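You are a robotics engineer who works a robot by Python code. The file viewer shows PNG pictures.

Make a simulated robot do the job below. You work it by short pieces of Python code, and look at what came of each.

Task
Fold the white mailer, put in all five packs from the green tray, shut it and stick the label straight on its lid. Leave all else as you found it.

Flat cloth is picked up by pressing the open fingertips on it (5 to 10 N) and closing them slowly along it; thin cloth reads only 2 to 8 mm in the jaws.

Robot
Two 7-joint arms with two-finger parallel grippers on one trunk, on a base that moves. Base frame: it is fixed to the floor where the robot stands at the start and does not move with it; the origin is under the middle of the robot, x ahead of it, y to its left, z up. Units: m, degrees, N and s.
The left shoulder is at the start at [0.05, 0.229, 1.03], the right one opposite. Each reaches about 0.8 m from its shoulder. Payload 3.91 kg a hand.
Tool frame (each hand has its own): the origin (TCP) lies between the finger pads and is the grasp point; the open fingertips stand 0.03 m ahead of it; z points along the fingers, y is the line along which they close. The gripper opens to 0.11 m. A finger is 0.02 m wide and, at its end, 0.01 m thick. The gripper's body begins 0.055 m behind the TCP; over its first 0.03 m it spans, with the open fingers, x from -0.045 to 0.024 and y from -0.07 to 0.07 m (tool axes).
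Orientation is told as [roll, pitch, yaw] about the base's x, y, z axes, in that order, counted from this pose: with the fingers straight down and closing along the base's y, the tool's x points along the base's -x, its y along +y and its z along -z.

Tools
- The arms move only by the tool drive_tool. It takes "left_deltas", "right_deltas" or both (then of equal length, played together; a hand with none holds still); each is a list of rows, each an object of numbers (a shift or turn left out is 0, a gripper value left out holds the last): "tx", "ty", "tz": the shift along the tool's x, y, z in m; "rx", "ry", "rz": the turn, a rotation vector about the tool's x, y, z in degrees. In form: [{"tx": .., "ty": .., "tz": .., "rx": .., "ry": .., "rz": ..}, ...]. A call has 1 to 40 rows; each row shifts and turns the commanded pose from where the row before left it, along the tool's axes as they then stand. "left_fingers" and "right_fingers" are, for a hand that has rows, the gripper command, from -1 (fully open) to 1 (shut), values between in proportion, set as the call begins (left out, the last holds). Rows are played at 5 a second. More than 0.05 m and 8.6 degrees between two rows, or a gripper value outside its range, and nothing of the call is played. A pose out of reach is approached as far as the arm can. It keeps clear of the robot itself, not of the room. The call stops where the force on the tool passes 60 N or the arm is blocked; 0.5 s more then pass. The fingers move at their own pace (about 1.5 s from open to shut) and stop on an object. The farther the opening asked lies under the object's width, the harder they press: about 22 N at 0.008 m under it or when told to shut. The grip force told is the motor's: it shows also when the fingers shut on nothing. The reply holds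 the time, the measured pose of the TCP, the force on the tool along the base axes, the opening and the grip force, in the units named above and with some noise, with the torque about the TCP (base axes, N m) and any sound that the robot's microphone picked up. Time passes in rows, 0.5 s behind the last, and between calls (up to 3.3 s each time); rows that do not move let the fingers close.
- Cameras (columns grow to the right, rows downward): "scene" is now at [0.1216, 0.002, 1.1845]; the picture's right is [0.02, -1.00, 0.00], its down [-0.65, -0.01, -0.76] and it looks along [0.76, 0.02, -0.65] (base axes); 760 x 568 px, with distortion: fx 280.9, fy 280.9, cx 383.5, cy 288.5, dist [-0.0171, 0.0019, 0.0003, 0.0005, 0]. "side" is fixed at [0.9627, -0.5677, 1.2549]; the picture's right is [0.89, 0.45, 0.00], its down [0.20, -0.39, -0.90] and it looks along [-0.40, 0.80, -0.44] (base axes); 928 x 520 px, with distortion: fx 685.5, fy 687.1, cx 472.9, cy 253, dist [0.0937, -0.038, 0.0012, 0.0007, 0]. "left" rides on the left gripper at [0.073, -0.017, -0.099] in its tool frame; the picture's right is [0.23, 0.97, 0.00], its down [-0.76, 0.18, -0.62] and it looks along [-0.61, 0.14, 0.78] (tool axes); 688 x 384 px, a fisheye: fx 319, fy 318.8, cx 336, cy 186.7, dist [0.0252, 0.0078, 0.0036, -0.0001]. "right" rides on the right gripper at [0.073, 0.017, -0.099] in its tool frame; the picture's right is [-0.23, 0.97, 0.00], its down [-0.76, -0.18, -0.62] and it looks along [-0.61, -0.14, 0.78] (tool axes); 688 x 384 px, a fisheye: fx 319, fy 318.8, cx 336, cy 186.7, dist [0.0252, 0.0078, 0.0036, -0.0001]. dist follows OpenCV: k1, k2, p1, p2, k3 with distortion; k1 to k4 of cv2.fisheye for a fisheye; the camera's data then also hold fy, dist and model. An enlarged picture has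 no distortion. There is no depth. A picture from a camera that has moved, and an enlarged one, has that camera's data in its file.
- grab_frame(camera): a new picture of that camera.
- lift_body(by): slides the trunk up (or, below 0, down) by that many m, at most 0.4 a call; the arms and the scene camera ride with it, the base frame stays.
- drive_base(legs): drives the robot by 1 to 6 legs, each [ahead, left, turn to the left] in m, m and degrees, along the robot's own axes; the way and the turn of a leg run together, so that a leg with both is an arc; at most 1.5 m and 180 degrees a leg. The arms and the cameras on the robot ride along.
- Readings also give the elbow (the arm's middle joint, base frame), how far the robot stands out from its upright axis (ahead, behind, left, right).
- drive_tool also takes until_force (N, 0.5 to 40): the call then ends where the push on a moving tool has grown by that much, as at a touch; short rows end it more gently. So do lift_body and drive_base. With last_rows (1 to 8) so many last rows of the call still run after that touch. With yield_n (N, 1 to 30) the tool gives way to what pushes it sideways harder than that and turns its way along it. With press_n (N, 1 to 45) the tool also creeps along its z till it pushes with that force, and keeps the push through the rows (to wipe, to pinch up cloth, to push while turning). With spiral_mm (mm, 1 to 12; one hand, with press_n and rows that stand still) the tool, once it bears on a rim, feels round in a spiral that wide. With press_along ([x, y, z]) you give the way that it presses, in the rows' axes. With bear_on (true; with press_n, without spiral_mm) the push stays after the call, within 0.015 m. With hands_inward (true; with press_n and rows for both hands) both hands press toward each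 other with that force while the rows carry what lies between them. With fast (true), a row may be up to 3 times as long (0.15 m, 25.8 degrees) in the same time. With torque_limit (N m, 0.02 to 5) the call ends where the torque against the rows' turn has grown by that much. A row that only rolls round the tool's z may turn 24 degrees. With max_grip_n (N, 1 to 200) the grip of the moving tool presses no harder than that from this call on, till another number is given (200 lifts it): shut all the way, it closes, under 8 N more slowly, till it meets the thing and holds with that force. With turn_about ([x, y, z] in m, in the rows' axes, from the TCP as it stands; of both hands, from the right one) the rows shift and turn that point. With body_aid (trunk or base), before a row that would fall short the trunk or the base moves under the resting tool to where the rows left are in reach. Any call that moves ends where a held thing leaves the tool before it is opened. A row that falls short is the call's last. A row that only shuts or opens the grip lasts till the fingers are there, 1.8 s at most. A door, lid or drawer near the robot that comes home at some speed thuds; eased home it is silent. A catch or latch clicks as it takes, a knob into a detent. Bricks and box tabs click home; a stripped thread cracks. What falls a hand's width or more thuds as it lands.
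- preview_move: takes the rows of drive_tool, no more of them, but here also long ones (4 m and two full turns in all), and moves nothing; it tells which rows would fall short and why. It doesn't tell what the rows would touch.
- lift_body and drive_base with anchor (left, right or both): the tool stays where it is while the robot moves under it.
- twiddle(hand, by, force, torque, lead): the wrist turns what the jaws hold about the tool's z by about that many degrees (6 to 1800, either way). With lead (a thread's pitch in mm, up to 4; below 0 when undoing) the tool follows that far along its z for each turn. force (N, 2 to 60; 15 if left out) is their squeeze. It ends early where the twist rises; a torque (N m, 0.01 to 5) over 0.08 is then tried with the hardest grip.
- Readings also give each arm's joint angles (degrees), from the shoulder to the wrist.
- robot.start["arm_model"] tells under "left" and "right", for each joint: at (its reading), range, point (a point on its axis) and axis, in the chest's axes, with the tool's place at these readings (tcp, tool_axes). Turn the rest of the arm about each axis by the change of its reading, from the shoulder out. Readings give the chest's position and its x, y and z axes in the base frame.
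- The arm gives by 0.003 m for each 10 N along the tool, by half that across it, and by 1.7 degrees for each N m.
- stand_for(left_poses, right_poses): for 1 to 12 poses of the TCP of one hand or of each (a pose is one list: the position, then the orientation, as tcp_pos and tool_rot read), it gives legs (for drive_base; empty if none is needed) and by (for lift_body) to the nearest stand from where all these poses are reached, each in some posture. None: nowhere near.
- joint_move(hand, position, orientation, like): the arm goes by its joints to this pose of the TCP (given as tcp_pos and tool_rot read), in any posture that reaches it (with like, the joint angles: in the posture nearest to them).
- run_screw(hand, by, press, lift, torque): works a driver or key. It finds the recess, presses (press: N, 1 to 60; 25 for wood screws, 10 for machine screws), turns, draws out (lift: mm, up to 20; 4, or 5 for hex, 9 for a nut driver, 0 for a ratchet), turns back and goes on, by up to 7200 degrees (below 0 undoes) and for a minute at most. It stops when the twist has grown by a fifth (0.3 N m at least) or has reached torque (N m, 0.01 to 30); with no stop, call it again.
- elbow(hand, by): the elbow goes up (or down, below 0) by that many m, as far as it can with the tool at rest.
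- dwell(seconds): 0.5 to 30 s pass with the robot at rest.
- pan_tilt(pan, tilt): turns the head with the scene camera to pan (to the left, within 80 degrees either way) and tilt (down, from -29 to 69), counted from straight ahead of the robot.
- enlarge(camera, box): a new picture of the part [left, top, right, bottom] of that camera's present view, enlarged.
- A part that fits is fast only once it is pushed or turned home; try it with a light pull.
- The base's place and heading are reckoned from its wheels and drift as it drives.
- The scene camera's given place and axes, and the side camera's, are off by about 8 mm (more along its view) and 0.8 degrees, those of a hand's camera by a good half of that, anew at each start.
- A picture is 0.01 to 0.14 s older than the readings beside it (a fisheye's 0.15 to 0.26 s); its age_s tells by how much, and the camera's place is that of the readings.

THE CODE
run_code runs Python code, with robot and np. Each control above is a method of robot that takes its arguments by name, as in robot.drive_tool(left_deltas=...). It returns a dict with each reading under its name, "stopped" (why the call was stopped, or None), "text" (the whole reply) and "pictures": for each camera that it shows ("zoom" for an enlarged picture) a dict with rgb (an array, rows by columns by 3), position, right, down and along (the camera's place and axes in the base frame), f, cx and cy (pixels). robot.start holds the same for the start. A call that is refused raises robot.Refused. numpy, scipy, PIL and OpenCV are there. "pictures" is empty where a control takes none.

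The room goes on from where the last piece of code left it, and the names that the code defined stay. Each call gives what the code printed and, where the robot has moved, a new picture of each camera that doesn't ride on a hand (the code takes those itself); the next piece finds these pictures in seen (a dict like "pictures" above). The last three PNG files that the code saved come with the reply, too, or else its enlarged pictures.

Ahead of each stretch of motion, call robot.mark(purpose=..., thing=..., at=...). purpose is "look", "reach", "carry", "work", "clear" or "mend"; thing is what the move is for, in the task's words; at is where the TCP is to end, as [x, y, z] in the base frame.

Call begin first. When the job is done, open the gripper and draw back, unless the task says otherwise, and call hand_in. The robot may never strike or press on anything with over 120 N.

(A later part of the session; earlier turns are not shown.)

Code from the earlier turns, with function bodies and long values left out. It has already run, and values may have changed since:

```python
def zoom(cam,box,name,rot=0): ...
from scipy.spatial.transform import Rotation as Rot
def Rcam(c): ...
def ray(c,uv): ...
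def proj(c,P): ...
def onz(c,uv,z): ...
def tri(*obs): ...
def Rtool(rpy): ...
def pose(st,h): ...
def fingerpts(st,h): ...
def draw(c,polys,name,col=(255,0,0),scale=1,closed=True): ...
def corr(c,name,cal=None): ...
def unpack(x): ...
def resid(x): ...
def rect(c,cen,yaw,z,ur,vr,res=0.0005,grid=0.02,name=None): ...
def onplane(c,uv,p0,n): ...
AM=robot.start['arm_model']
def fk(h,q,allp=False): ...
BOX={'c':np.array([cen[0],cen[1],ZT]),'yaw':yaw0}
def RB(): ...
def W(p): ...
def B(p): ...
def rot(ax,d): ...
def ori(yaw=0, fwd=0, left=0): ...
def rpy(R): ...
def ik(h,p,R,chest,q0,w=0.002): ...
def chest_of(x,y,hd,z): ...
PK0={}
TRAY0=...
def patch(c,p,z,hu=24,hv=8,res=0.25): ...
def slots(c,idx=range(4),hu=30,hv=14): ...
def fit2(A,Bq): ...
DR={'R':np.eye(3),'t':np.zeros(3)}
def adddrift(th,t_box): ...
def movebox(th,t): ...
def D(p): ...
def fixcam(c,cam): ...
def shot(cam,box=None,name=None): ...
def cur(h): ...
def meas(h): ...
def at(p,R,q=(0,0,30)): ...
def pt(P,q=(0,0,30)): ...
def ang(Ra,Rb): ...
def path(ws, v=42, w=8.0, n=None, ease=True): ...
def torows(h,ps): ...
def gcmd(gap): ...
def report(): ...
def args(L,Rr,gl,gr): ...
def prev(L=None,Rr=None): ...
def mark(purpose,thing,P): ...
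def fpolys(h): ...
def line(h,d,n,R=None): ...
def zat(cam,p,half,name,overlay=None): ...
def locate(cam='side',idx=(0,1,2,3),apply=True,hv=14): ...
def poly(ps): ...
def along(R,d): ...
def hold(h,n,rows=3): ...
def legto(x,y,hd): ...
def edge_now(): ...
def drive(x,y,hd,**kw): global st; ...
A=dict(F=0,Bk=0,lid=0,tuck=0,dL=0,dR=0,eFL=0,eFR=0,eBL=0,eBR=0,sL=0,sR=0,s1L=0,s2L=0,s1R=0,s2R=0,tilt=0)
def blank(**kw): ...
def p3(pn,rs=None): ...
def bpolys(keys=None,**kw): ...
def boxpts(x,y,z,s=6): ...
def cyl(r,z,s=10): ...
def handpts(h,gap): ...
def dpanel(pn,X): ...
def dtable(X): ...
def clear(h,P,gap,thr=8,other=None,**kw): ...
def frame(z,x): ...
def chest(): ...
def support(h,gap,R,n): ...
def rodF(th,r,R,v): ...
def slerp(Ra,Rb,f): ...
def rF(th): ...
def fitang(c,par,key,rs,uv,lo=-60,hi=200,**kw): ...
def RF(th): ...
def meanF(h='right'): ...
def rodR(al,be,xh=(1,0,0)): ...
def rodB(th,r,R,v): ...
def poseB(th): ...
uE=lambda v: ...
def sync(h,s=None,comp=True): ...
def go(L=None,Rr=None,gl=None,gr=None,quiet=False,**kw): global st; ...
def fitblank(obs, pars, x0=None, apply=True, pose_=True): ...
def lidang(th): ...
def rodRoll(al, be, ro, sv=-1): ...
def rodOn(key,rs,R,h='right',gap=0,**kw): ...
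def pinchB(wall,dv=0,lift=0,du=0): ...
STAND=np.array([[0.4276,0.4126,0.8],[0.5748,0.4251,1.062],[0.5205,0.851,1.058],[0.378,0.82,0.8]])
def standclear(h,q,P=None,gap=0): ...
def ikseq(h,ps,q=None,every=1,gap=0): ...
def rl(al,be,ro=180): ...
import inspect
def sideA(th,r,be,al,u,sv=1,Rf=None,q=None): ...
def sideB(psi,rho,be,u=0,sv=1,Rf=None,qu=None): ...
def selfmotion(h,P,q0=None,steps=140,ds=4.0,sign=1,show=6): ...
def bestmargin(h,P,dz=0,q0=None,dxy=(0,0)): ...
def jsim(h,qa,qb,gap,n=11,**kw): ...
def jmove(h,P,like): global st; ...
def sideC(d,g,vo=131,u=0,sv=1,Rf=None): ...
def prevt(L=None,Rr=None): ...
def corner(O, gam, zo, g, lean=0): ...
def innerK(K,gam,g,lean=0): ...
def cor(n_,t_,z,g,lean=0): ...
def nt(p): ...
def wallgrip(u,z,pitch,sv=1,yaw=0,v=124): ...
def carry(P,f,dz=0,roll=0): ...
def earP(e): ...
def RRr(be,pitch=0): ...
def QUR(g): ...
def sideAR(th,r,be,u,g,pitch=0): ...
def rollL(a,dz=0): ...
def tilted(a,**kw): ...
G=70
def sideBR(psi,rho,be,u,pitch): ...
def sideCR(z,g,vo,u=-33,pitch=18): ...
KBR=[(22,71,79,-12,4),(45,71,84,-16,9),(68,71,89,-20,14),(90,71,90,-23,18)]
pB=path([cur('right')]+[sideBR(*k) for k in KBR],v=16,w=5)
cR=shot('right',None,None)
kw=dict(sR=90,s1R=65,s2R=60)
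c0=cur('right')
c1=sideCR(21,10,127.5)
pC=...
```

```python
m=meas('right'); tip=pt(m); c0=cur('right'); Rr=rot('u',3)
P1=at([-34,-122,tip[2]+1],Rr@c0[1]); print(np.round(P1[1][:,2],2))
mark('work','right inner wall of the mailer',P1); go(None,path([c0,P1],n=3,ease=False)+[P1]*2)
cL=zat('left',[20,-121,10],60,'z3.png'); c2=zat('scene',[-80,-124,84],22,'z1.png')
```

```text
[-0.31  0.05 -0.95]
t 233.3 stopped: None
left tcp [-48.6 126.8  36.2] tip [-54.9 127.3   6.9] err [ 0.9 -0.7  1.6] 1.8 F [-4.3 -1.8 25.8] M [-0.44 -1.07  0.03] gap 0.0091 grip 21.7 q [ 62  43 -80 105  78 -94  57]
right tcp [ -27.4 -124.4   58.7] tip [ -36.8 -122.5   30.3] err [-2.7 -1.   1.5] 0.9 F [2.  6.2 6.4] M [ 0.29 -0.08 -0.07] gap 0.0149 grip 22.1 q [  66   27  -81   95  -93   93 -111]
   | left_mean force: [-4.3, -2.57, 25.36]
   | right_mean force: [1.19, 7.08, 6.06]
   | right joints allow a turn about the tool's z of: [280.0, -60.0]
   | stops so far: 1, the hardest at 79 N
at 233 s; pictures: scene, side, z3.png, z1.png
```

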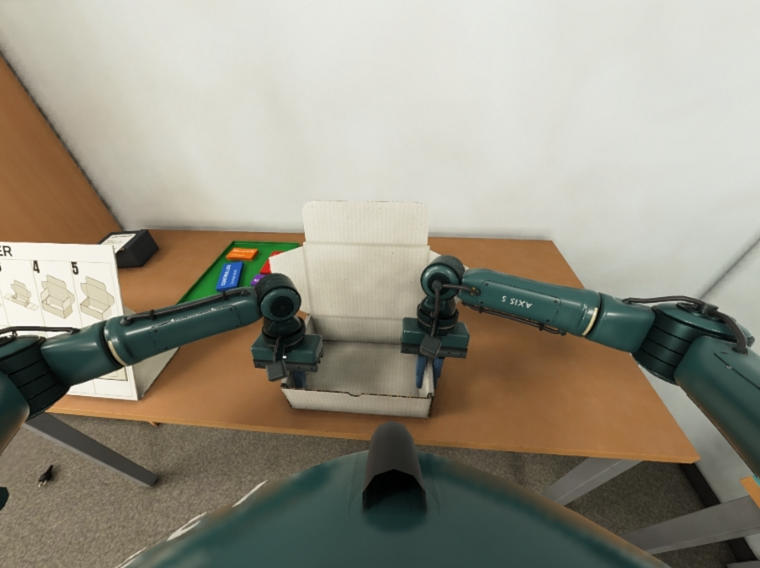

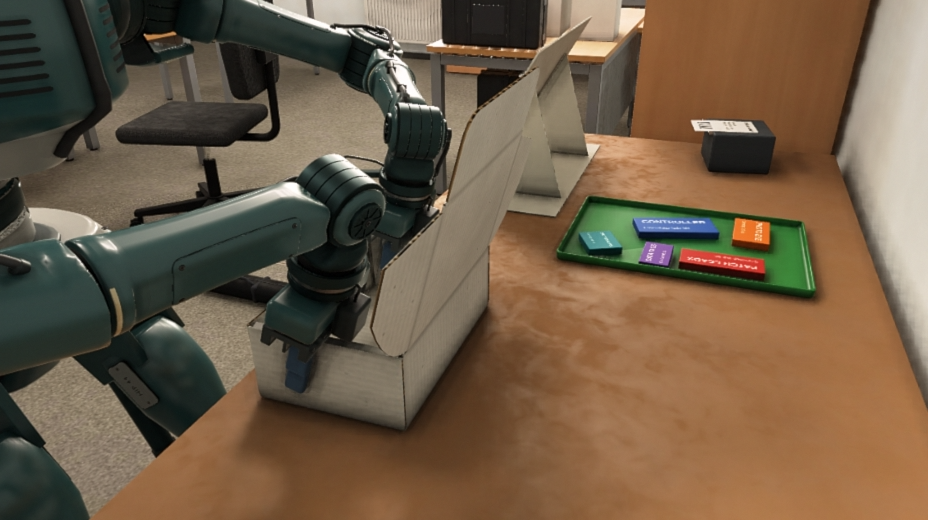

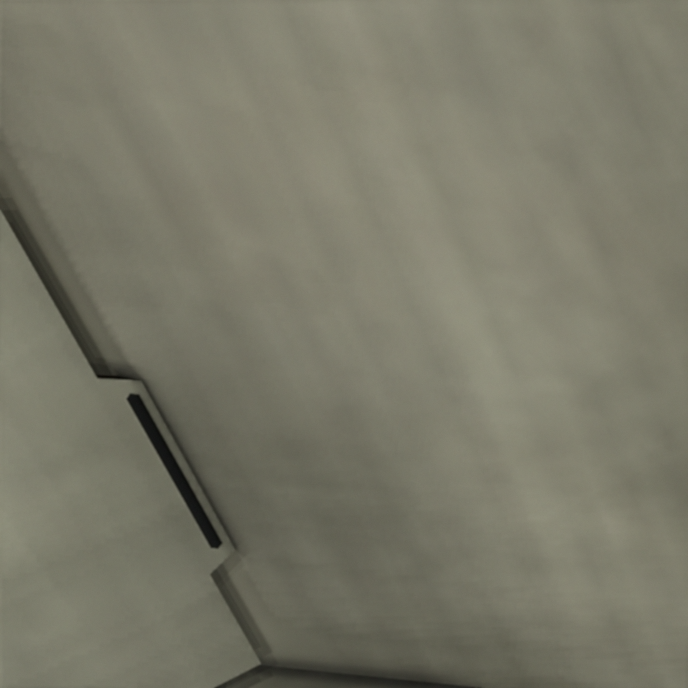

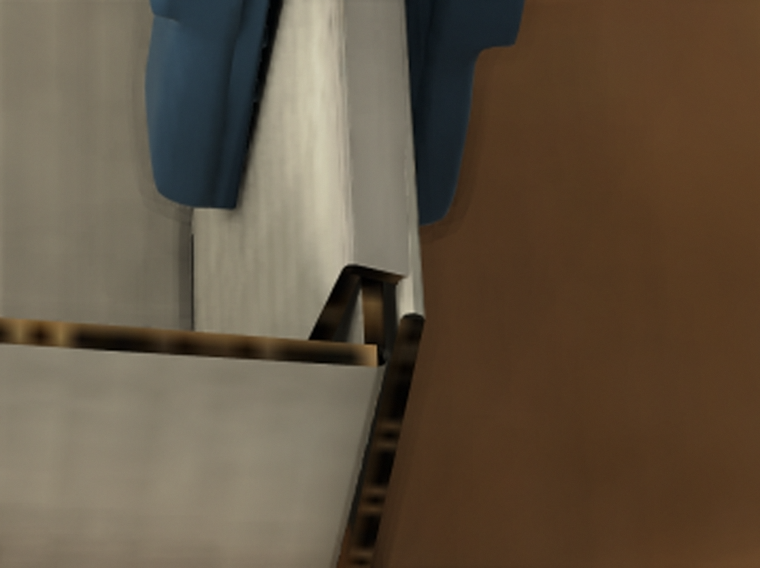

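```python
c0=cur('right'); P1=at([-35,-127,pt(c0)[2]+2.5],rot('u',1.5)@c0[1])
mark('work','right inner wall of the mailer',P1); go(None,path([c0,P1],n=3,ease=False)+[P1]*2)
cL=zat('left',[20,-121,10],60,'z3.png'); c2=zat('scene',[-80,-124,84],22,'z1.png')
```

```text
t 234.5 stopped: None
left tcp [-48.2 125.1  37.4] tip [-54.6 125.5   8.1] err [ 1.3 -2.4  2.8] 1.8 F [-3.4 -6.4 25.3] M [-0.31 -1.13 -0.1 ] gap 0.0091 grip 21.8 q [ 62  42 -80 104  78 -94  57]
right tcp [ -26.5 -126.5   56.8] tip [ -35.9 -124.4   28.4] err [-0.8  2.7 -2.9] 0.5 F [ 2.5 16.1  1.1] M [-0.32 -0.09 -0.27] gap 0.0125 grip 22.0 q [  66   28  -80   95  -93   92 -111]
   | left_mean force: [-3.0, -6.24, 25.44]
   | right_mean force: [0.9, 16.08, 1.17]
   | right joints allow a turn about the tool's z of: [280.0, -60.0]
   | stops so far: 1, the hardest at 79 N
at 235 s; pictures: scene, side, z3.png, z1.png
```

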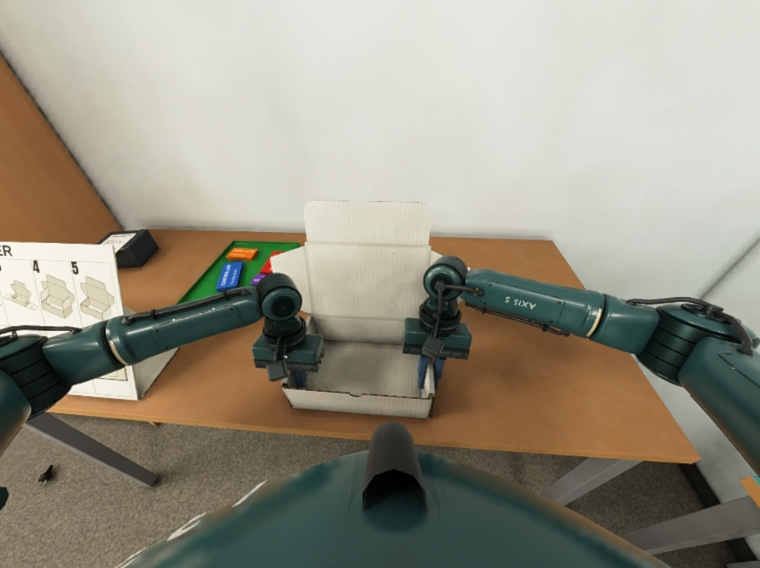

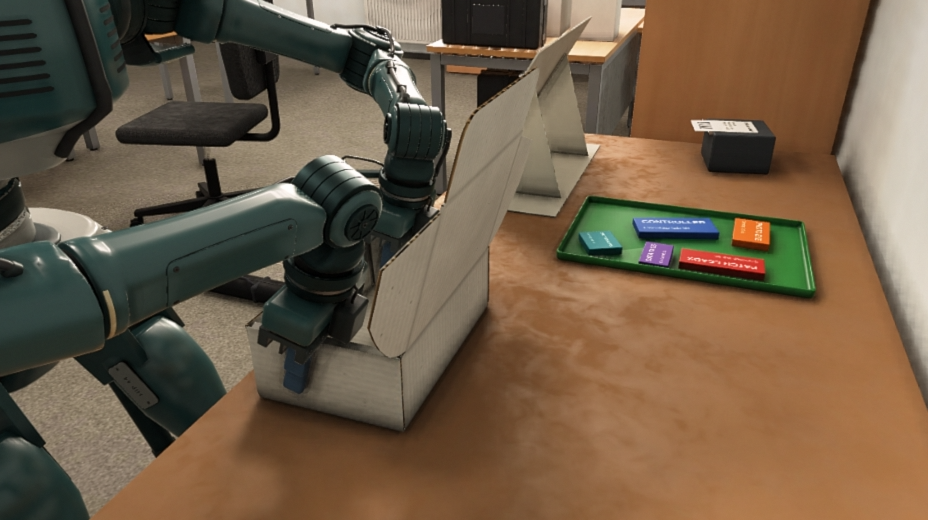

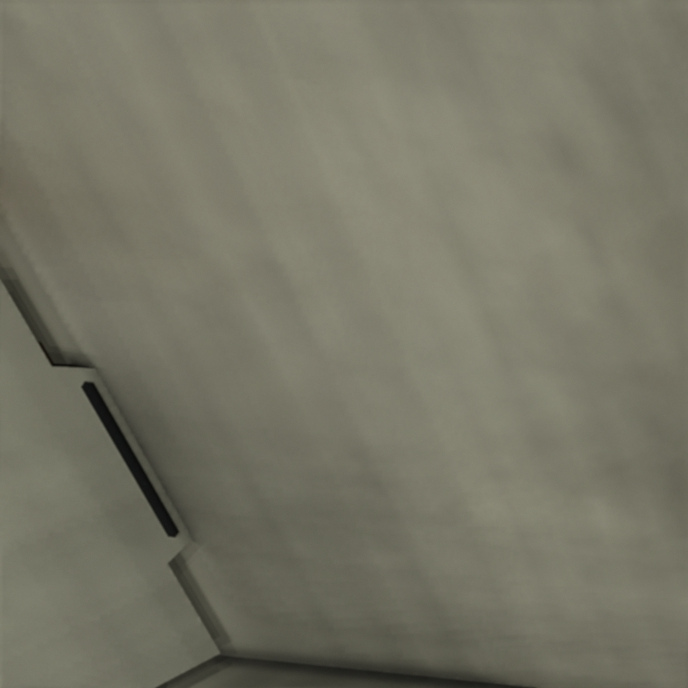

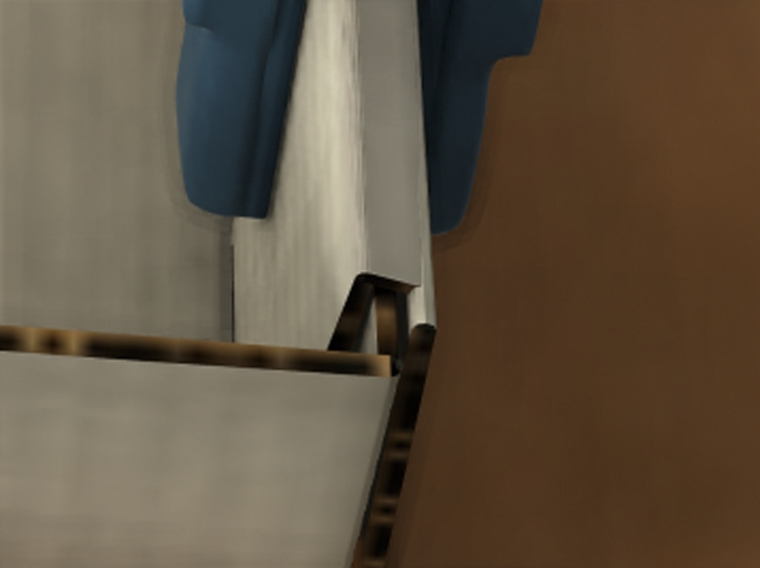

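```python
c0=cur('right'); P1=at([-35,-129,pt(c0)[2]],rot('u',-1)@RRr(90,18))
mark('work','right inner wall of the mailer',P1); go(None,path([c0,P1],n=3,ease=False)+[P1]*2)
cL=zat('left',[20,-121,10],60,'z3.png'); c2=zat('scene',[-80,-124,84],22,'z1.png')
```

```text
t 235.6 stopped: None
left tcp [-48.1 124.7  37.4] tip [-54.5 125.1   8.1] err [ 1.3 -2.8  2.8] 1.8 F [-3.5 -6.  25.2] M [-0.33 -1.08 -0.11] gap 0.0091 grip 22.2 q [ 62  42 -80 104  78 -94  56]
right tcp [ -26.7 -127.    57.1] tip [ -36.1 -126.9   28.6] err [-0.9  1.5 -2.7] 1.1 F [-0.4 11.8  1.7] M [ 0.15 -0.05 -0.36] gap 0.0089 grip 22.2 q [  67   26  -82   94  -93   95 -109]
   | left_mean force: [-2.11, -6.18, 24.64]
   | right_mean force: [-1.07, 13.14, 1.23]
   | right joints allow a turn about the tool's z of: [280.0, -60.0]
   | stops so far: 1, the hardest at 79 N
at 236 s; pictures: scene, side, z3.png, z1.png
```

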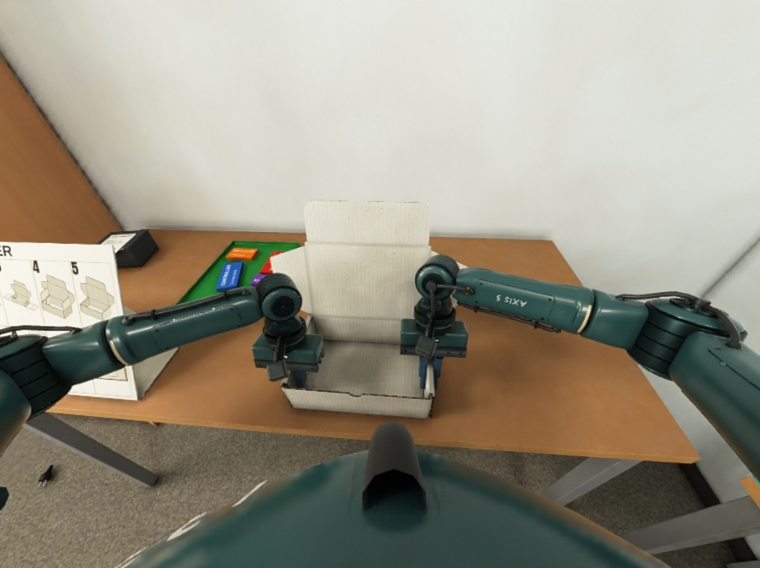

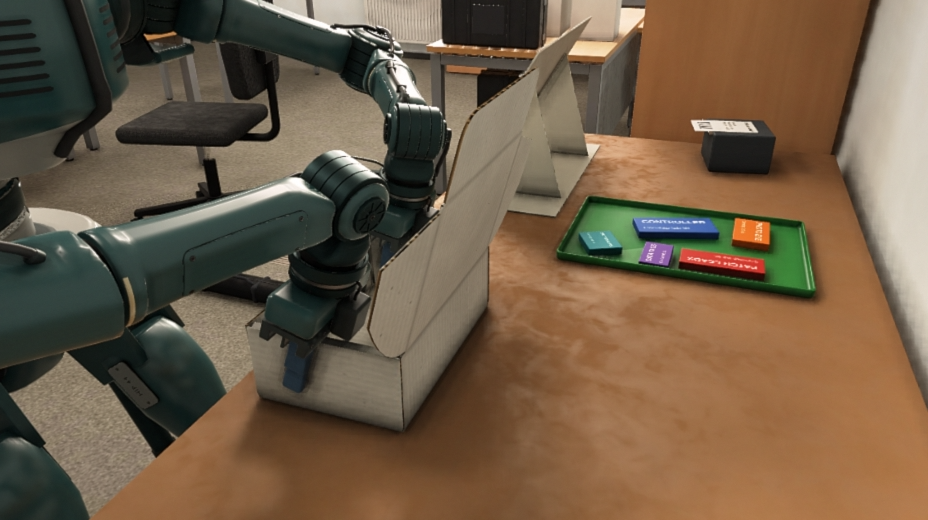

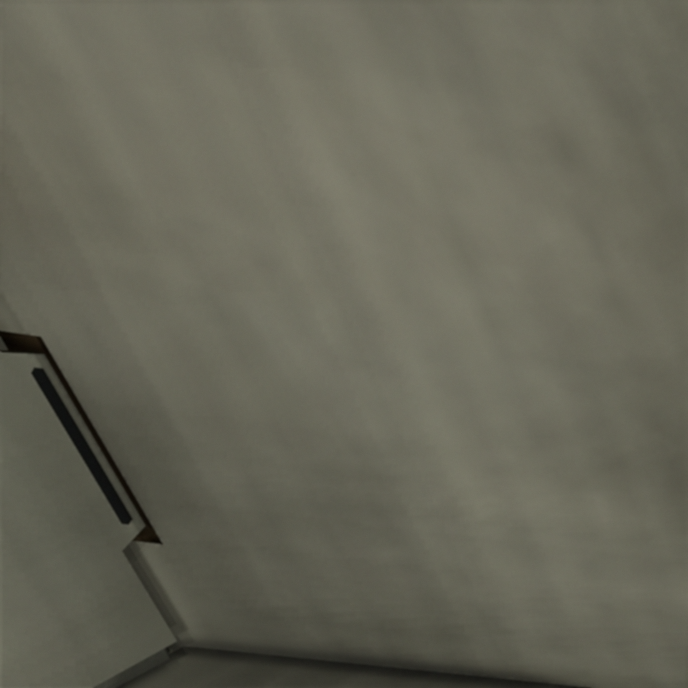

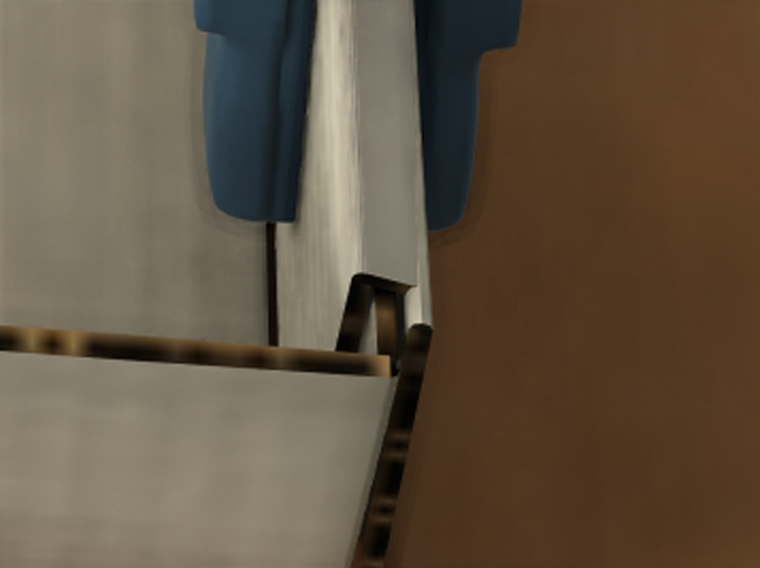

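```python
P0=at([-35.5,-126,24],RRr(90,18)); P1=at([-35.5,-126,24],rot('u',-1.5)@RRr(90,18))
mark('work','right inner wall of the mailer',at([-35,-126,9],P1[1]))
go(None,[P0]*4+path([P0,P1],n=3,ease=False)+[P1]*1,gr=0,max_grip_n=7,press_n=40,press_along=along(P0[1],[0,0,-1]))
cL=zat('left',[20,-121,10],60,'z3.png'); c2=zat('scene',[-80,-124,84],22,'z1.png')
```

```text
t 237.4 stopped: None
left tcp [-48.1 124.7  37.3] tip [-54.5 125.1   8. ] err [ 1.3 -2.8  2.7] 1.8 F [ 2.5 -6.  22.4] M [-0.34 -0.93 -0.16] gap 0.0091 grip 21.9 q [ 62  42 -80 104  78 -94  56]
right tcp [ -24.2 -125.7   37.8] tip [ -31.8 -125.9    8.8] err [  2.1  -0.5 -14.7] 3.5 F [-3.8 -3.  39.5] M [ 0.17 -1.85 -0.06] gap 0.0099 grip 5.9 q [  66   26  -84   94  -98   92 -109]
   | right joints allow a turn about the tool's z of: [290.0, -60.0]
   | heard: click, click
   | stops so far: 1, the hardest at 79 N
at 237 s; pictures: scene, side, z3.png, z1.png
```

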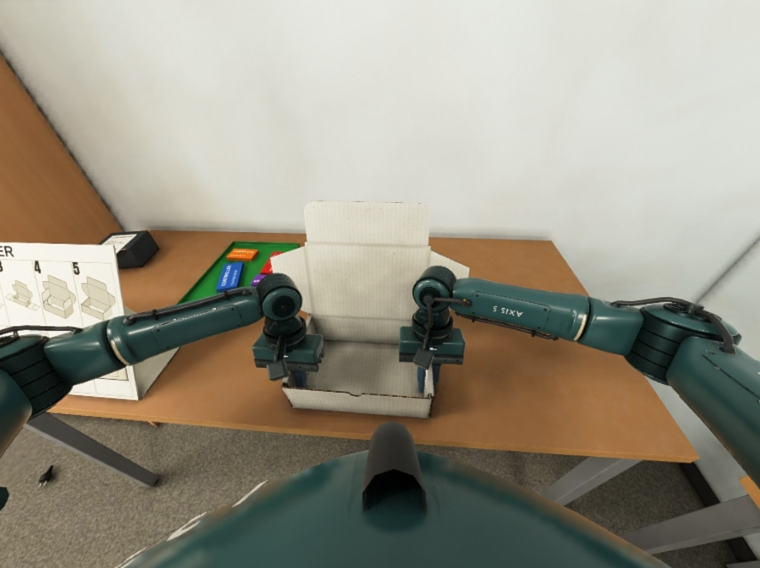

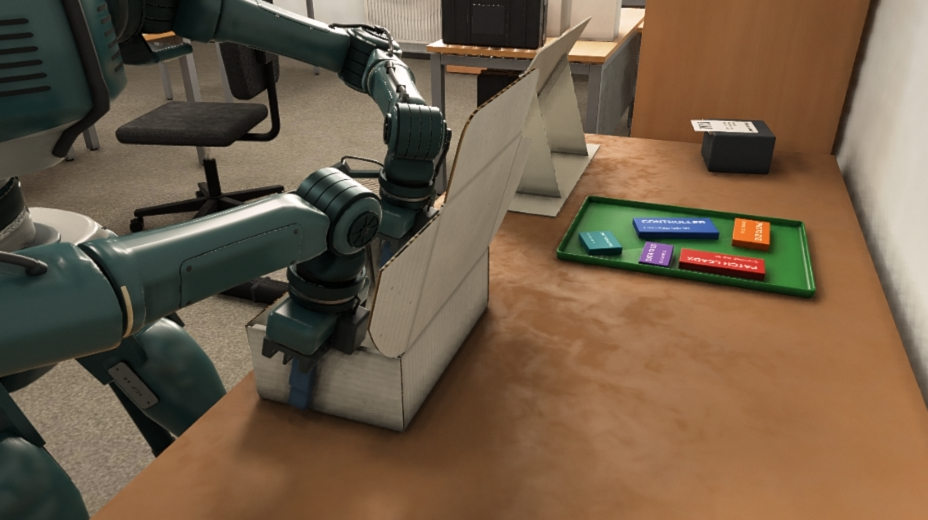

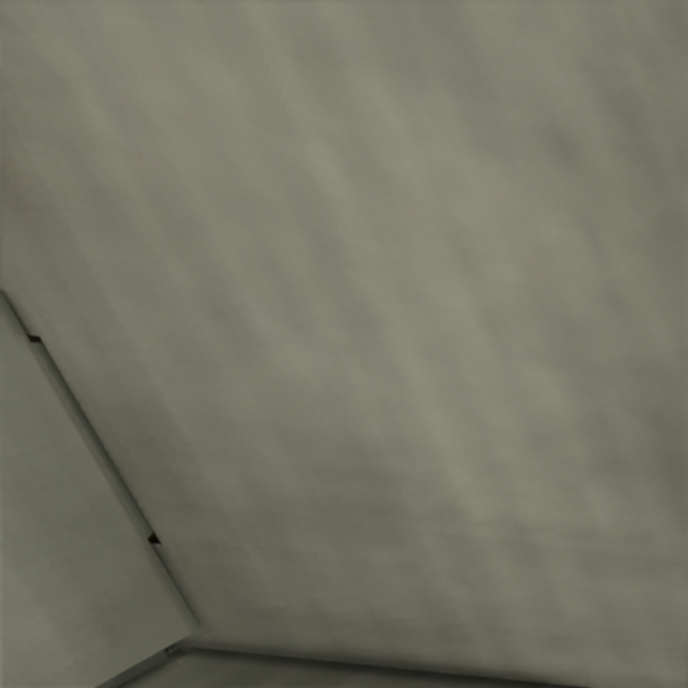

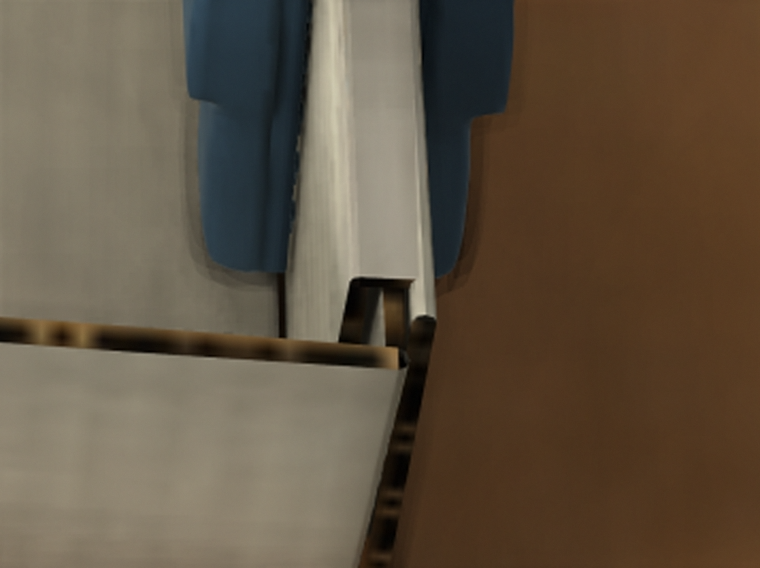

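```python
A.update(sR=90,s1R=90,s2R=90,eFR=90,eBR=90,F=86.5,Bk=89)
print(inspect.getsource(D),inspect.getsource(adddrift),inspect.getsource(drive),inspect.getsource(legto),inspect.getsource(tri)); print(DR,BOX,PK0,TRAY0)
cT=shot('side',[540,170,840,338],'z1.png'); cLb=shot('side',[675,105,795,180],'z2.png'); cLs=shot('scene',[85,215,175,282],'z3.png')
```

```text
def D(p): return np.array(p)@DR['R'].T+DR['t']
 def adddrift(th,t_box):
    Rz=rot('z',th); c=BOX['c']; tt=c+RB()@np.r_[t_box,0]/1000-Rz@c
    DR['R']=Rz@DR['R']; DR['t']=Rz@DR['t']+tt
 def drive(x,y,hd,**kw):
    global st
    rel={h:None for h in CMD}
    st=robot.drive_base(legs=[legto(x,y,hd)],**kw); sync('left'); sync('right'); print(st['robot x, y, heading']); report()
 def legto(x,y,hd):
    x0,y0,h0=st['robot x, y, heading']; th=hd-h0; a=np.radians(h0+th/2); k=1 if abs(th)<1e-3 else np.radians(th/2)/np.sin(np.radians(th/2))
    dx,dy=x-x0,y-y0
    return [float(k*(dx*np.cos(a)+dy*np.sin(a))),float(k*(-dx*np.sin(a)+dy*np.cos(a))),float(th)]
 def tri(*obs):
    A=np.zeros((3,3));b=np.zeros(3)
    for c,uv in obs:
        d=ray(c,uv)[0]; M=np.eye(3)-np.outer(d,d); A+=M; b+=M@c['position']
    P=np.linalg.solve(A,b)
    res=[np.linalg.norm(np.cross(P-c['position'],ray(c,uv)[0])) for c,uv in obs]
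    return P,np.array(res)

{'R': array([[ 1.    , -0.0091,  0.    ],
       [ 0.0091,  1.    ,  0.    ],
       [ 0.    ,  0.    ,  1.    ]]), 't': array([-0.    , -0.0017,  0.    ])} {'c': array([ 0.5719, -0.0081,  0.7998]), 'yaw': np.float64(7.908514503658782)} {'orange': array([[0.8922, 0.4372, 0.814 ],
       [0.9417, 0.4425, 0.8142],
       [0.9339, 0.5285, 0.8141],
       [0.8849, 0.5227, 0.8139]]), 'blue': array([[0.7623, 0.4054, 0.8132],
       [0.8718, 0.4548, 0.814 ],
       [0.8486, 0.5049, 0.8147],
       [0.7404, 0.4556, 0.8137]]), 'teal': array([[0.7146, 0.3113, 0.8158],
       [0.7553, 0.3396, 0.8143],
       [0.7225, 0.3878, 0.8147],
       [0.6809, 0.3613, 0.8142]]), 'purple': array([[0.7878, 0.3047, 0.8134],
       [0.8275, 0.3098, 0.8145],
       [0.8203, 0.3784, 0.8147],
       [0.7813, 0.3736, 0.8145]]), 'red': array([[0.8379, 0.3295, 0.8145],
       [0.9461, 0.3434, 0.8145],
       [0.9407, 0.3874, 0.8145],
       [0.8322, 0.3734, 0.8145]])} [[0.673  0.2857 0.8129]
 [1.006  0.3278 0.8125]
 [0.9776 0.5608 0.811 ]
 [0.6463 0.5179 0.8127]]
at 237 s; pictures: z1.png, z2.png, z3.png
```

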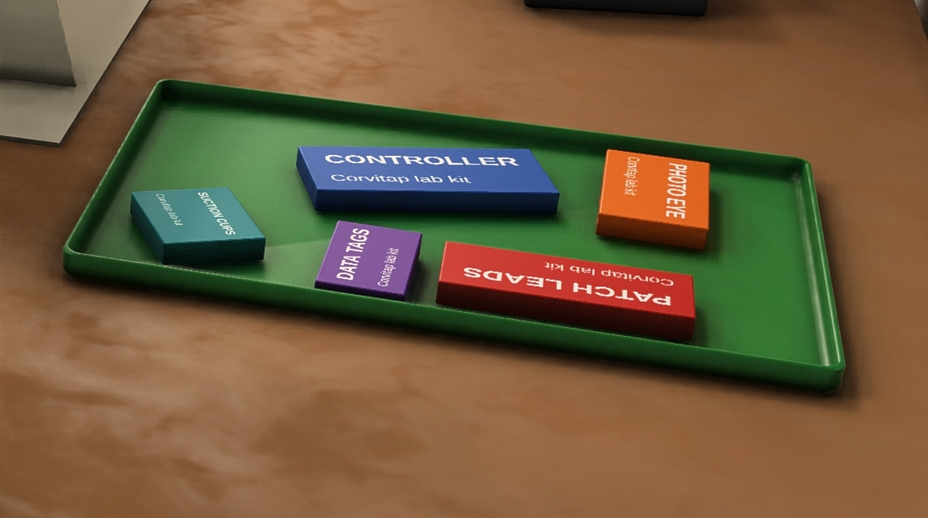

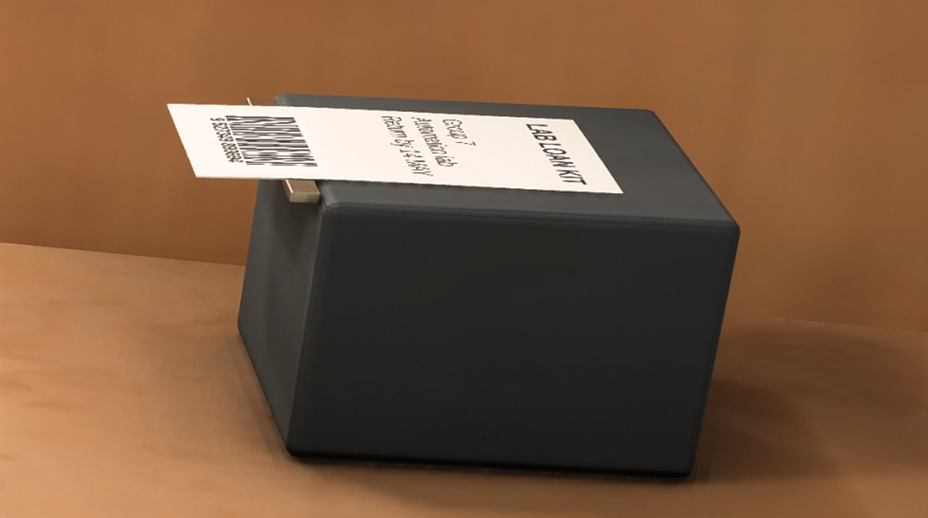

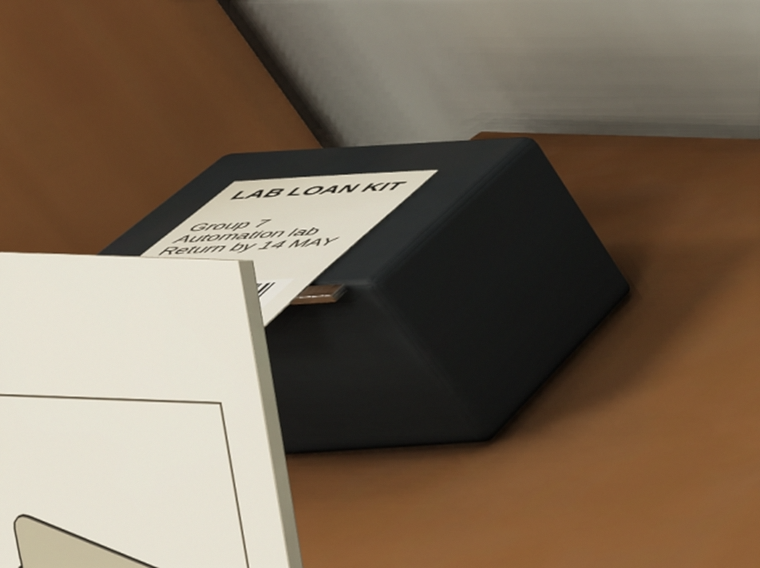

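```python
def Dinv(p): return (np.array(p)-DR['t'])@DR['R']
pts={'lab back right':((622,193),(437,170)),'lab back left':((574,120),(234,181)),'disp top front right':((330,205),(368,283)),'disp top back right':((738,226),(532,140)),'disp bot front right':((292,458),(492,440)),'disp bot back right':((692,475),(629,293)),'disp top back left':((653,111),(228,155)),'bar right':((291,196),(333,297))}
for k,(a,b) in pts.items():
    P,r=tri((cLb,a),(cLs,b)); print(k,np.round(Dinv(P),4),np.round(r*1000,1))
for z in(0.868,0.872):
    L=np.array([Dinv(np.ravel(onz(cLb,uv,z))) for uv in((196,177),(622,193),(574,120),(167,104))]); print(z,np.round(L,4).tolist(),np.round(np.linalg.norm(L-np.roll(L,-1,0),axis=1)*1000,1),np.degrees(np.arctan2(*(L[1]-L[0])[1::-1])))
draw(cT,[D(v) for v in PK0.values()]+[D(TRAY0)],'z1.png');
```

```text
lab back right [0.8751 0.8131 0.8742] [0.5 0.5]
lab back left [0.854  0.8854 0.8741] [0.7 0.7]
disp top front right [0.8043 0.7727 0.8722] [0.4 0.4]
disp top back right [0.9062 0.8016 0.8717] [0. 0.]
disp bot front right [0.8051 0.7698 0.8003] [0.7 0.7]
disp bot back right [0.9067 0.8031 0.7995] [0.6 0.6]
disp top back left [0.8729 0.9107 0.8725] [0.4 0.4]
bar right [0.7934 0.776  0.8727] [0.6 0.6]
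0.868 [[0.7641, 0.7975, 0.868], [0.8736, 0.8339, 0.868], [0.8522, 0.9061, 0.868], [0.742, 0.8713, 0.868]] [115.3  75.3 115.6  77. ] 18.35111884173659
0.872 [[0.7662, 0.7833, 0.872], [0.8745, 0.8193, 0.872], [0.8534, 0.8907, 0.872], [0.7443, 0.8563, 0.872]] [114.1  74.5 114.4  76.2] 18.351118841736476
at 237 s; pictures: z1.png
```

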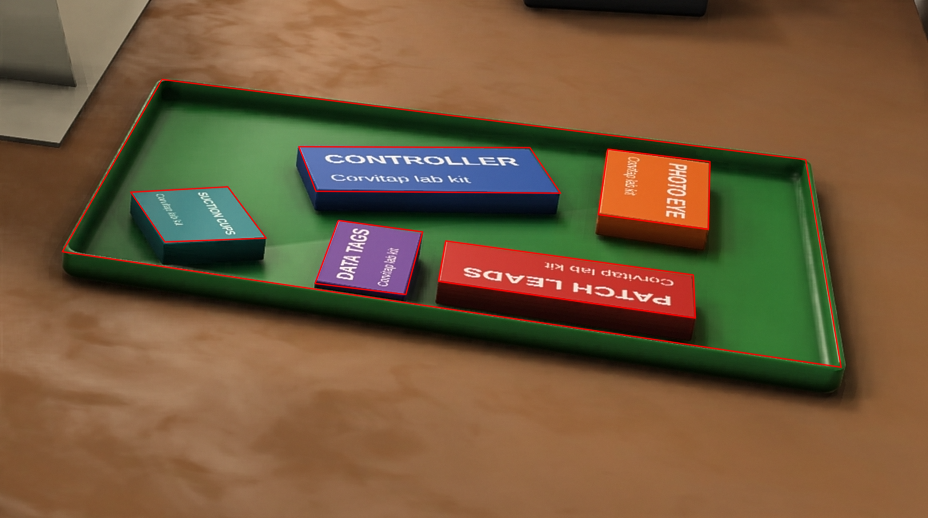

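```python
print(np.round(STAND,3))
LAB0=np.array([Dinv(np.ravel(onz(cLb,uv,0.874))) for uv in((196,177),(622,193),(574,120),(167,104))]); print(np.round(LAB0,4))
def standpanels():
    S=D(STAND); bk=np.cross(S[3]-S[0],[0,0,1]); bk/=np.linalg.norm(bk); bk*=np.sign(bk[0])
    out=[]
    for a,b,c in((S[0],S[1],S[3]),(S[0]+bk*0.2,S[1],S[3]+bk*0.2)):
        e1=b-a; L1=np.linalg.norm(e1); e1=e1/L1; e2=c-a; e2=e2-e1*(e2@e1); L2=np.linalg.norm(e2); e2=e2/L2
        out.append((a*1000,e1,e2,np.array([(0,0),(L1*1000,0),(L1*1000,L2*1000),(0,L2*1000)])))
    return out
def armclear(h,q,ch,**kw):
    cp,cR=ch; pts=fk(h,q,True)[2]@cR.T+cp
    X=np.concatenate([np.linspace(pts[1],pts[3],10),np.linspace(pts[3],pts[5],12)]); rad=np.r_[np.full(10,58.),np.linspace(56,44,12)]
    ds=min((dpanel(pn,X*1000)-rad).min() for pn in standpanels())
    XB=(X-BOX['c'])@RB()*1000; bl=blank(**kw)
    db=min((dpanel(bl[k],XB)-rad).min() for k in('lid','dL','dR','tuck','F','sL','sR'))
    return round(ds),round(db),round((dtable(XB)-rad).min())
def manifold(h,P,ch,q0,ds=8.0,steps=16):
    cp,cR=ch; pl=cR.T@(W(P[0])-cp); Rl=cR.T@(RB()@P[1]); rg=np.array(AM[h]['range'])
    q,e=ik(h,W(P[0]),RB()@P[1],ch,np.array(q0,float))
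    if e>0.002: return []
    def f(q): t,Rt=fk(h,q); return np.r_[(t-pl),0.2*Rot.from_matrix(Rt@Rl.T).as_rotvec()]
    def J(q): f0=f(q); return np.array([(f(q+e*0.01)-f0)/0.01 for e in np.eye(7)]).T
    out=[]
    for sg in(1,-1):
        qq=q.copy(); npv=None; seq=[]
        for i in range(steps):
            Jq=J(qq)
            for _ in range(3): qq=qq-np.linalg.pinv(Jq)@f(qq)
            n=np.linalg.svd(Jq)[2][-1]
            if npv is None: n=n*np.sign(n[0])*sg
            elif n@npv<0: n=-n
            npv=n
            if np.minimum(qq-rg[:,0],rg[:,1]-qq).min()<-0.5: break
            seq.append(qq.copy()); qq=qq+n*ds
        out=seq[::-1]+out if sg==-1 else seq[1:]
    return out
def packinfo(k):
    P=np.array([B(p) for p in D(PK0[k])]); c=P.mean(0); e=(P[1]-P[0]+P[2]-P[3])/2; f=(P[3]-P[0]+P[2]-P[1])/2
    return c,np.degrees(np.arctan2(e[1],e[0])),np.linalg.norm(e),np.linalg.norm(f)
for k in PK0: print(k,[np.round(x,1) for x in packinfo(k)])
def Rg(yaw,fwd=0): return rot('z',yaw)@ori(0,fwd)
GR={}
for k,dy,fw in(('blue',0,0),('red',0,8),('orange',0,15),('teal',0,0),('purple',-90,0)):
    c,a,_,_=packinfo(k); GR[k]=at([c[0],c[1],5],Rg(a+dy,fw))
GR['box1']=at([5,60,6],Rg(0)); GR['box2']=at([0,-68,6],Rg(0))
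import time; t0=time.time()
for bs in((0.26,0.02,-10,1.16),(0.27,-0.04,-10,1.16),(0.26,0.02,-10,1.22),(0.26,0.04,-25,1.18)):
    ch=(np.array([bs[0],bs[1],bs[3]]),rot('z',bs[2])); print(bs)
    for k,P in GR.items():
        ms=manifold('left',P,ch,[75,50,-85,80,85,-95,40],ds=14,steps=9)
        print('  ',k,'j4',round(ms[0][3]) if ms else None,[(int(q[0]),)+armclear('left',q,ch)[:2] for q in ms])
print(time.time()-t0)
```

```text
[[0.428 0.413 0.8  ]
 [0.575 0.425 1.062]
 [0.52  0.851 1.058]
 [0.378 0.82  0.8  ]]
[[0.7673 0.7762 0.874 ]
 [0.875  0.812  0.874 ]
 [0.854  0.8831 0.874 ]
 [0.7455 0.8488 0.874 ]]
orange [array([402. , 446.3,  14.3]), np.float64(-0.9), np.float64(49.5), np.float64(86.0)]
blue [array([292. , 432.8,  14.1]), np.float64(17.0), np.float64(119.5), np.float64(55.0)]
teal [array([191.7, 339.7,  15. ]), np.float64(26.3), np.float64(49.5), np.float64(59.3)]
purple [array([275.8, 320.4,  14.5]), np.float64(-0.2), np.float64(39.7), np.float64(69.2)]
red [array([362.3, 326.2,  14.7]), np.float64(-0.0), np.float64(109.3), np.float64(44.3)]
(0.26, 0.02, -10, 1.16)
   blue j4 70 [(28, -51, 200), (29, -54, 210), (31, -46, 218), (35, -49, 224), (40, -54, 228), (45, -52, 231), (52, -43, 233), (59, -32, 235), (67, -21, 236), (74, -10, 237), (82, 0, 237), (89, 11, 237), (95, 22, 237), (101, 33, 237), (106, 45, 236)]
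   red j4 64 [(39, 23, 108), (40, 2, 122), (42, -17, 133), (44, -34, 143), (48, -47, 150), (53, -56, 156), (58, -57, 161), (63, -43, 165), (69, -26, 168), (75, -9, 170), (81, 8, 172), (87, 25, 173), (92, 41, 174), (97, 56, 174), (101, 72, 173)]
   orange j4 46 [(44, -18, 150), (45, -32, 164), (45, -44, 176), (47, -55, 186), (50, -58, 194), (54, -52, 200), (58, -48, 206), (62, -39, 209), (67, -28, 212), (72, -16, 214), (77, -4, 215), (82, 7, 216), (86, 19, 215), (90, 29, 214), (93, 39, 212)]
   teal j4 104 [(9, -47, 125), (12, -52, 125), (17, -51, 125), (23, -50, 125), (31, -45, 125), (39, -43, 125), (48, -39, 125), (57, -33, 125), (66, -27, 125), (75, -21, 125), (83, -16, 125), (92, -10, 125), (101, -3, 125), (109, 6, 125)]
   purple j4 83 [(28, -33, 126), (29, -53, 133), (32, -48, 140), (36, -54, 144), (42, -54, 148), (48, -49, 150), (55, -44, 153), (62, -33, 154), (69, -19, 155), (77, -5, 156), (84, 8, 156), (91, 23, 157), (98, 38, 157), (104, 52, 157)]
   box1 j4 125 [(34, 34, 46), (41, 30, 37), (49, 24, 30), (57, 24, 24), (65, 33, 21), (73, 47, 23), (81, 69, 29), (89, 97, 35), (96, 127, 38), (102, 158, 39), (109, 186, 42), (114, 210, 49)]
   box2 j4 103 [(40, 151, 19), (47, 146, 8), (53, 143, -6), (61, 144, -16), (68, 147, -12), (75, 155, -1), (83, 168, -1), (90, 185, 5), (96, 202, 18), (102, 219, 36), (108, 232, 53), (113, 242, 66)]
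(0.27, -0.04, -10, 1.16)
   blue j4 62 [(28, -31, 172), (29, -42, 183), (31, -50, 192), (34, -54, 199), (39, -48, 203), (45, -44, 207), (51, -36, 209), (58, -27, 211), (66, -18, 213), (73, -10, 214), (80, -1, 215), (87, 7, 215), (94, 16, 216), (100, 26, 215)]
   red j4 61 [(38, 50, 85), (39, 30, 99), (40, 12, 111), (43, -2, 120), (47, -13, 128), (51, -19, 135), (56, -23, 140), (62, -21, 144), (68, -12, 147), (74, 0, 150), (81, 14, 152), (86, 29, 154), (92, 45, 155), (96, 61, 156), (100, 77, 156)]
   orange j4 32 [(51, 27, 106), (50, 17, 116), (51, 9, 125), (52, 2, 133), (54, -4, 140), (57, -9, 147), (59, -12, 152), (63, -12, 156), (67, -8, 159), (70, -3, 161), (74, 4, 163), (78, 11, 164), (81, 20, 164), (84, 28, 163), (87, 36, 162)]
   teal j4 101 [(2, -33, 125), (6, -37, 125), (12, -38, 125), (20, -38, 125), (29, -35, 125), (38, -32, 125), (47, -29, 125), (57, -26, 125), (66, -23, 125), (76, -20, 125), (85, -17, 125), (94, -14, 125), (103, -10, 125), (112, -5, 125)]
   purple j4 80 [(25, -5, 113), (26, -19, 122), (29, -29, 128), (33, -34, 133), (39, -37, 137), (45, -40, 140), (53, -37, 142), (60, -27, 143), (68, -17, 145), (76, -5, 146), (84, 6, 147), (91, 18, 147), (98, 32, 148), (104, 46, 148)]
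   box1 j4 133 [(23, 34, 60), (31, 25, 52), (38, 20, 46), (47, 19, 40), (55, 20, 36), (64, 25, 33), (72, 39, 33), (80, 62, 36), (88, 92, 39), (96, 126, 42), (103, 161, 40), (109, 194, 40)]
   box2 j4 115 [(37, 164, 13), (43, 158, 5), (51, 155, -10), (58, 156, -21), (66, 160, -19), (74, 170, -7), (81, 184, -9), (89, 204, -5), (96, 224, 5), (102, 245, 24), (108, 262, 42), (114, 275, 57)]
(0.26, 0.02, -10, 1.22)
   blue j4 63 [(26, -48, 191), (27, -53, 202), (29, -52, 211), (32, -48, 219), (36, -39, 224), (41, -27, 227), (47, -14, 230), (54, -2, 232), (60, 9, 234), (67, 20, 235), (74, 30, 236), (80, 40, 236), (86, 50, 236), (91, 61, 235), (95, 71, 234)]
   red j4 56 [(37, 28, 99), (38, 9, 113), (39, -8, 125), (42, -21, 136), (45, -31, 144), (49, -33, 151), (54, -22, 157), (59, -7, 162), (64, 9, 166), (69, 25, 168), (74, 41, 170), (79, 56, 172), (84, 71, 173), (88, 86, 173), (91, 99, 172)]
   orange j4 34 [(46, -2, 143), (45, -13, 155), (46, -23, 167), (47, -29, 177), (49, -30, 185), (52, -25, 192), (55, -17, 198), (58, -8, 202), (61, 2, 206), (65, 12, 208), (69, 21, 210), (72, 30, 211), (75, 38, 211), (78, 46, 210), (80, 53, 208)]
   teal j4 98 [(6, -41, 125), (9, -41, 125), (13, -48, 125), (19, -48, 125), (26, -39, 125), (34, -29, 125), (42, -21, 125), (50, -13, 125), (59, -6, 125), (68, 1, 125), (76, 9, 125), (84, 16, 125), (92, 25, 125), (99, 34, 125)]
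   purple j4 76 [(25, -13, 120), (26, -30, 129), (29, -39, 136), (33, -48, 142), (38, -51, 146), (44, -34, 149), (50, -18, 152), (57, -3, 153), (64, 11, 155), (71, 26, 156), (78, 40, 156), (84, 53, 157), (90, 67, 157), (95, 81, 157)]
   box1 j4 118 [(4, 108, 51), (9, 80, 58), (14, 56, 64), (20, 37, 64), (27, 24, 62), (34, 18, 53), (42, 17, 45), (49, 20, 38), (57, 29, 35), (65, 51, 34), (73, 81, 37), (80, 115, 39), (87, 149, 38), (93, 181, 36), (99, 211, 38)]
   box2 j4 97 [(8, 233, 21), (13, 210, 12), (17, 190, 15), (22, 172, 24), (28, 159, 36), (34, 149, 49), (40, 144, 36), (47, 143, 20), (54, 145, 9), (61, 152, 13), (68, 165, 11), (75, 183, 9), (82, 203, 13), (88, 224, 24), (94, 242, 40), (99, 256, 54), (104, 266, 66)]
(0.26, 0.04, -25, 1.18)
   blue j4 81 [(-15, 47, 237), (-5, 41, 237), (5, 39, 237), (15, 37, 237), (25, 36, 237), (35, 35, 237), (45, 34, 237), (55, 33, 237), (65, 32, 237), (75, 31, 237), (85, 30, 237), (95, 29, 237), (105, 28, 237), (115, 26, 237)]
   red j4 78 [(13, -46, 160), (15, -57, 168), (18, -51, 173), (24, -32, 178), (31, -16, 181), (39, -3, 183), (47, 8, 184), (55, 18, 185), (64, 26, 186), (72, 34, 187), (81, 42, 188), (89, 51, 188), (97, 61, 189), (104, 72, 189)]
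   orange j4 62 [(7, -51, 201), (9, -40, 208), (13, -23, 211), (19, -10, 214), (26, 1, 215), (34, 9, 216), (43, 17, 217), (51, 23, 217), (60, 29, 217), (68, 34, 218), (77, 40, 218), (85, 46, 218), (93, 52, 218), (101, 59, 218)]
   teal j4 113 [(-16, 51, 125), (-6, 41, 125), (4, 34, 125), (14, 29, 125), (24, 25, 125), (35, 21, 125), (45, 17, 125), (55, 14, 125), (66, 11, 125), (76, 7, 125), (86, 3, 125), (97, -2, 125), (107, -8, 125), (118, -17, 125)]
   purple j4 94 [(-1, -39, 156), (2, -17, 158), (10, -2, 159), (18, 8, 160), (27, 15, 160), (37, 20, 160), (46, 24, 160), (55, 27, 160), (65, 31, 161), (74, 34, 161), (84, 38, 161), (93, 42, 161), (102, 47, 161), (111, 54, 161)]
   box1 j4 132 [(12, 40, 45), (19, 40, 33), (26, 30, 23), (33, 31, 13), (41, 42, 5), (50, 54, 0), (58, 68, 0), (67, 84, 7), (75, 104, 12), (83, 126, 18), (90, 149, 14), (97, 172, 11), (103, 192, 13)]
   box2 j4 110 [(29, 155, 9), (35, 151, -9), (41, 150, -28), (48, 150, -43), (56, 154, -47), (63, 160, -32), (71, 169, -35), (78, 182, -35), (86, 195, -29), (92, 207, -13), (99, 218, 8), (104, 226, 28), (109, 229, 45)]
3.7724151611328125
at 237 s; pictures: none, as the robot has not moved
```

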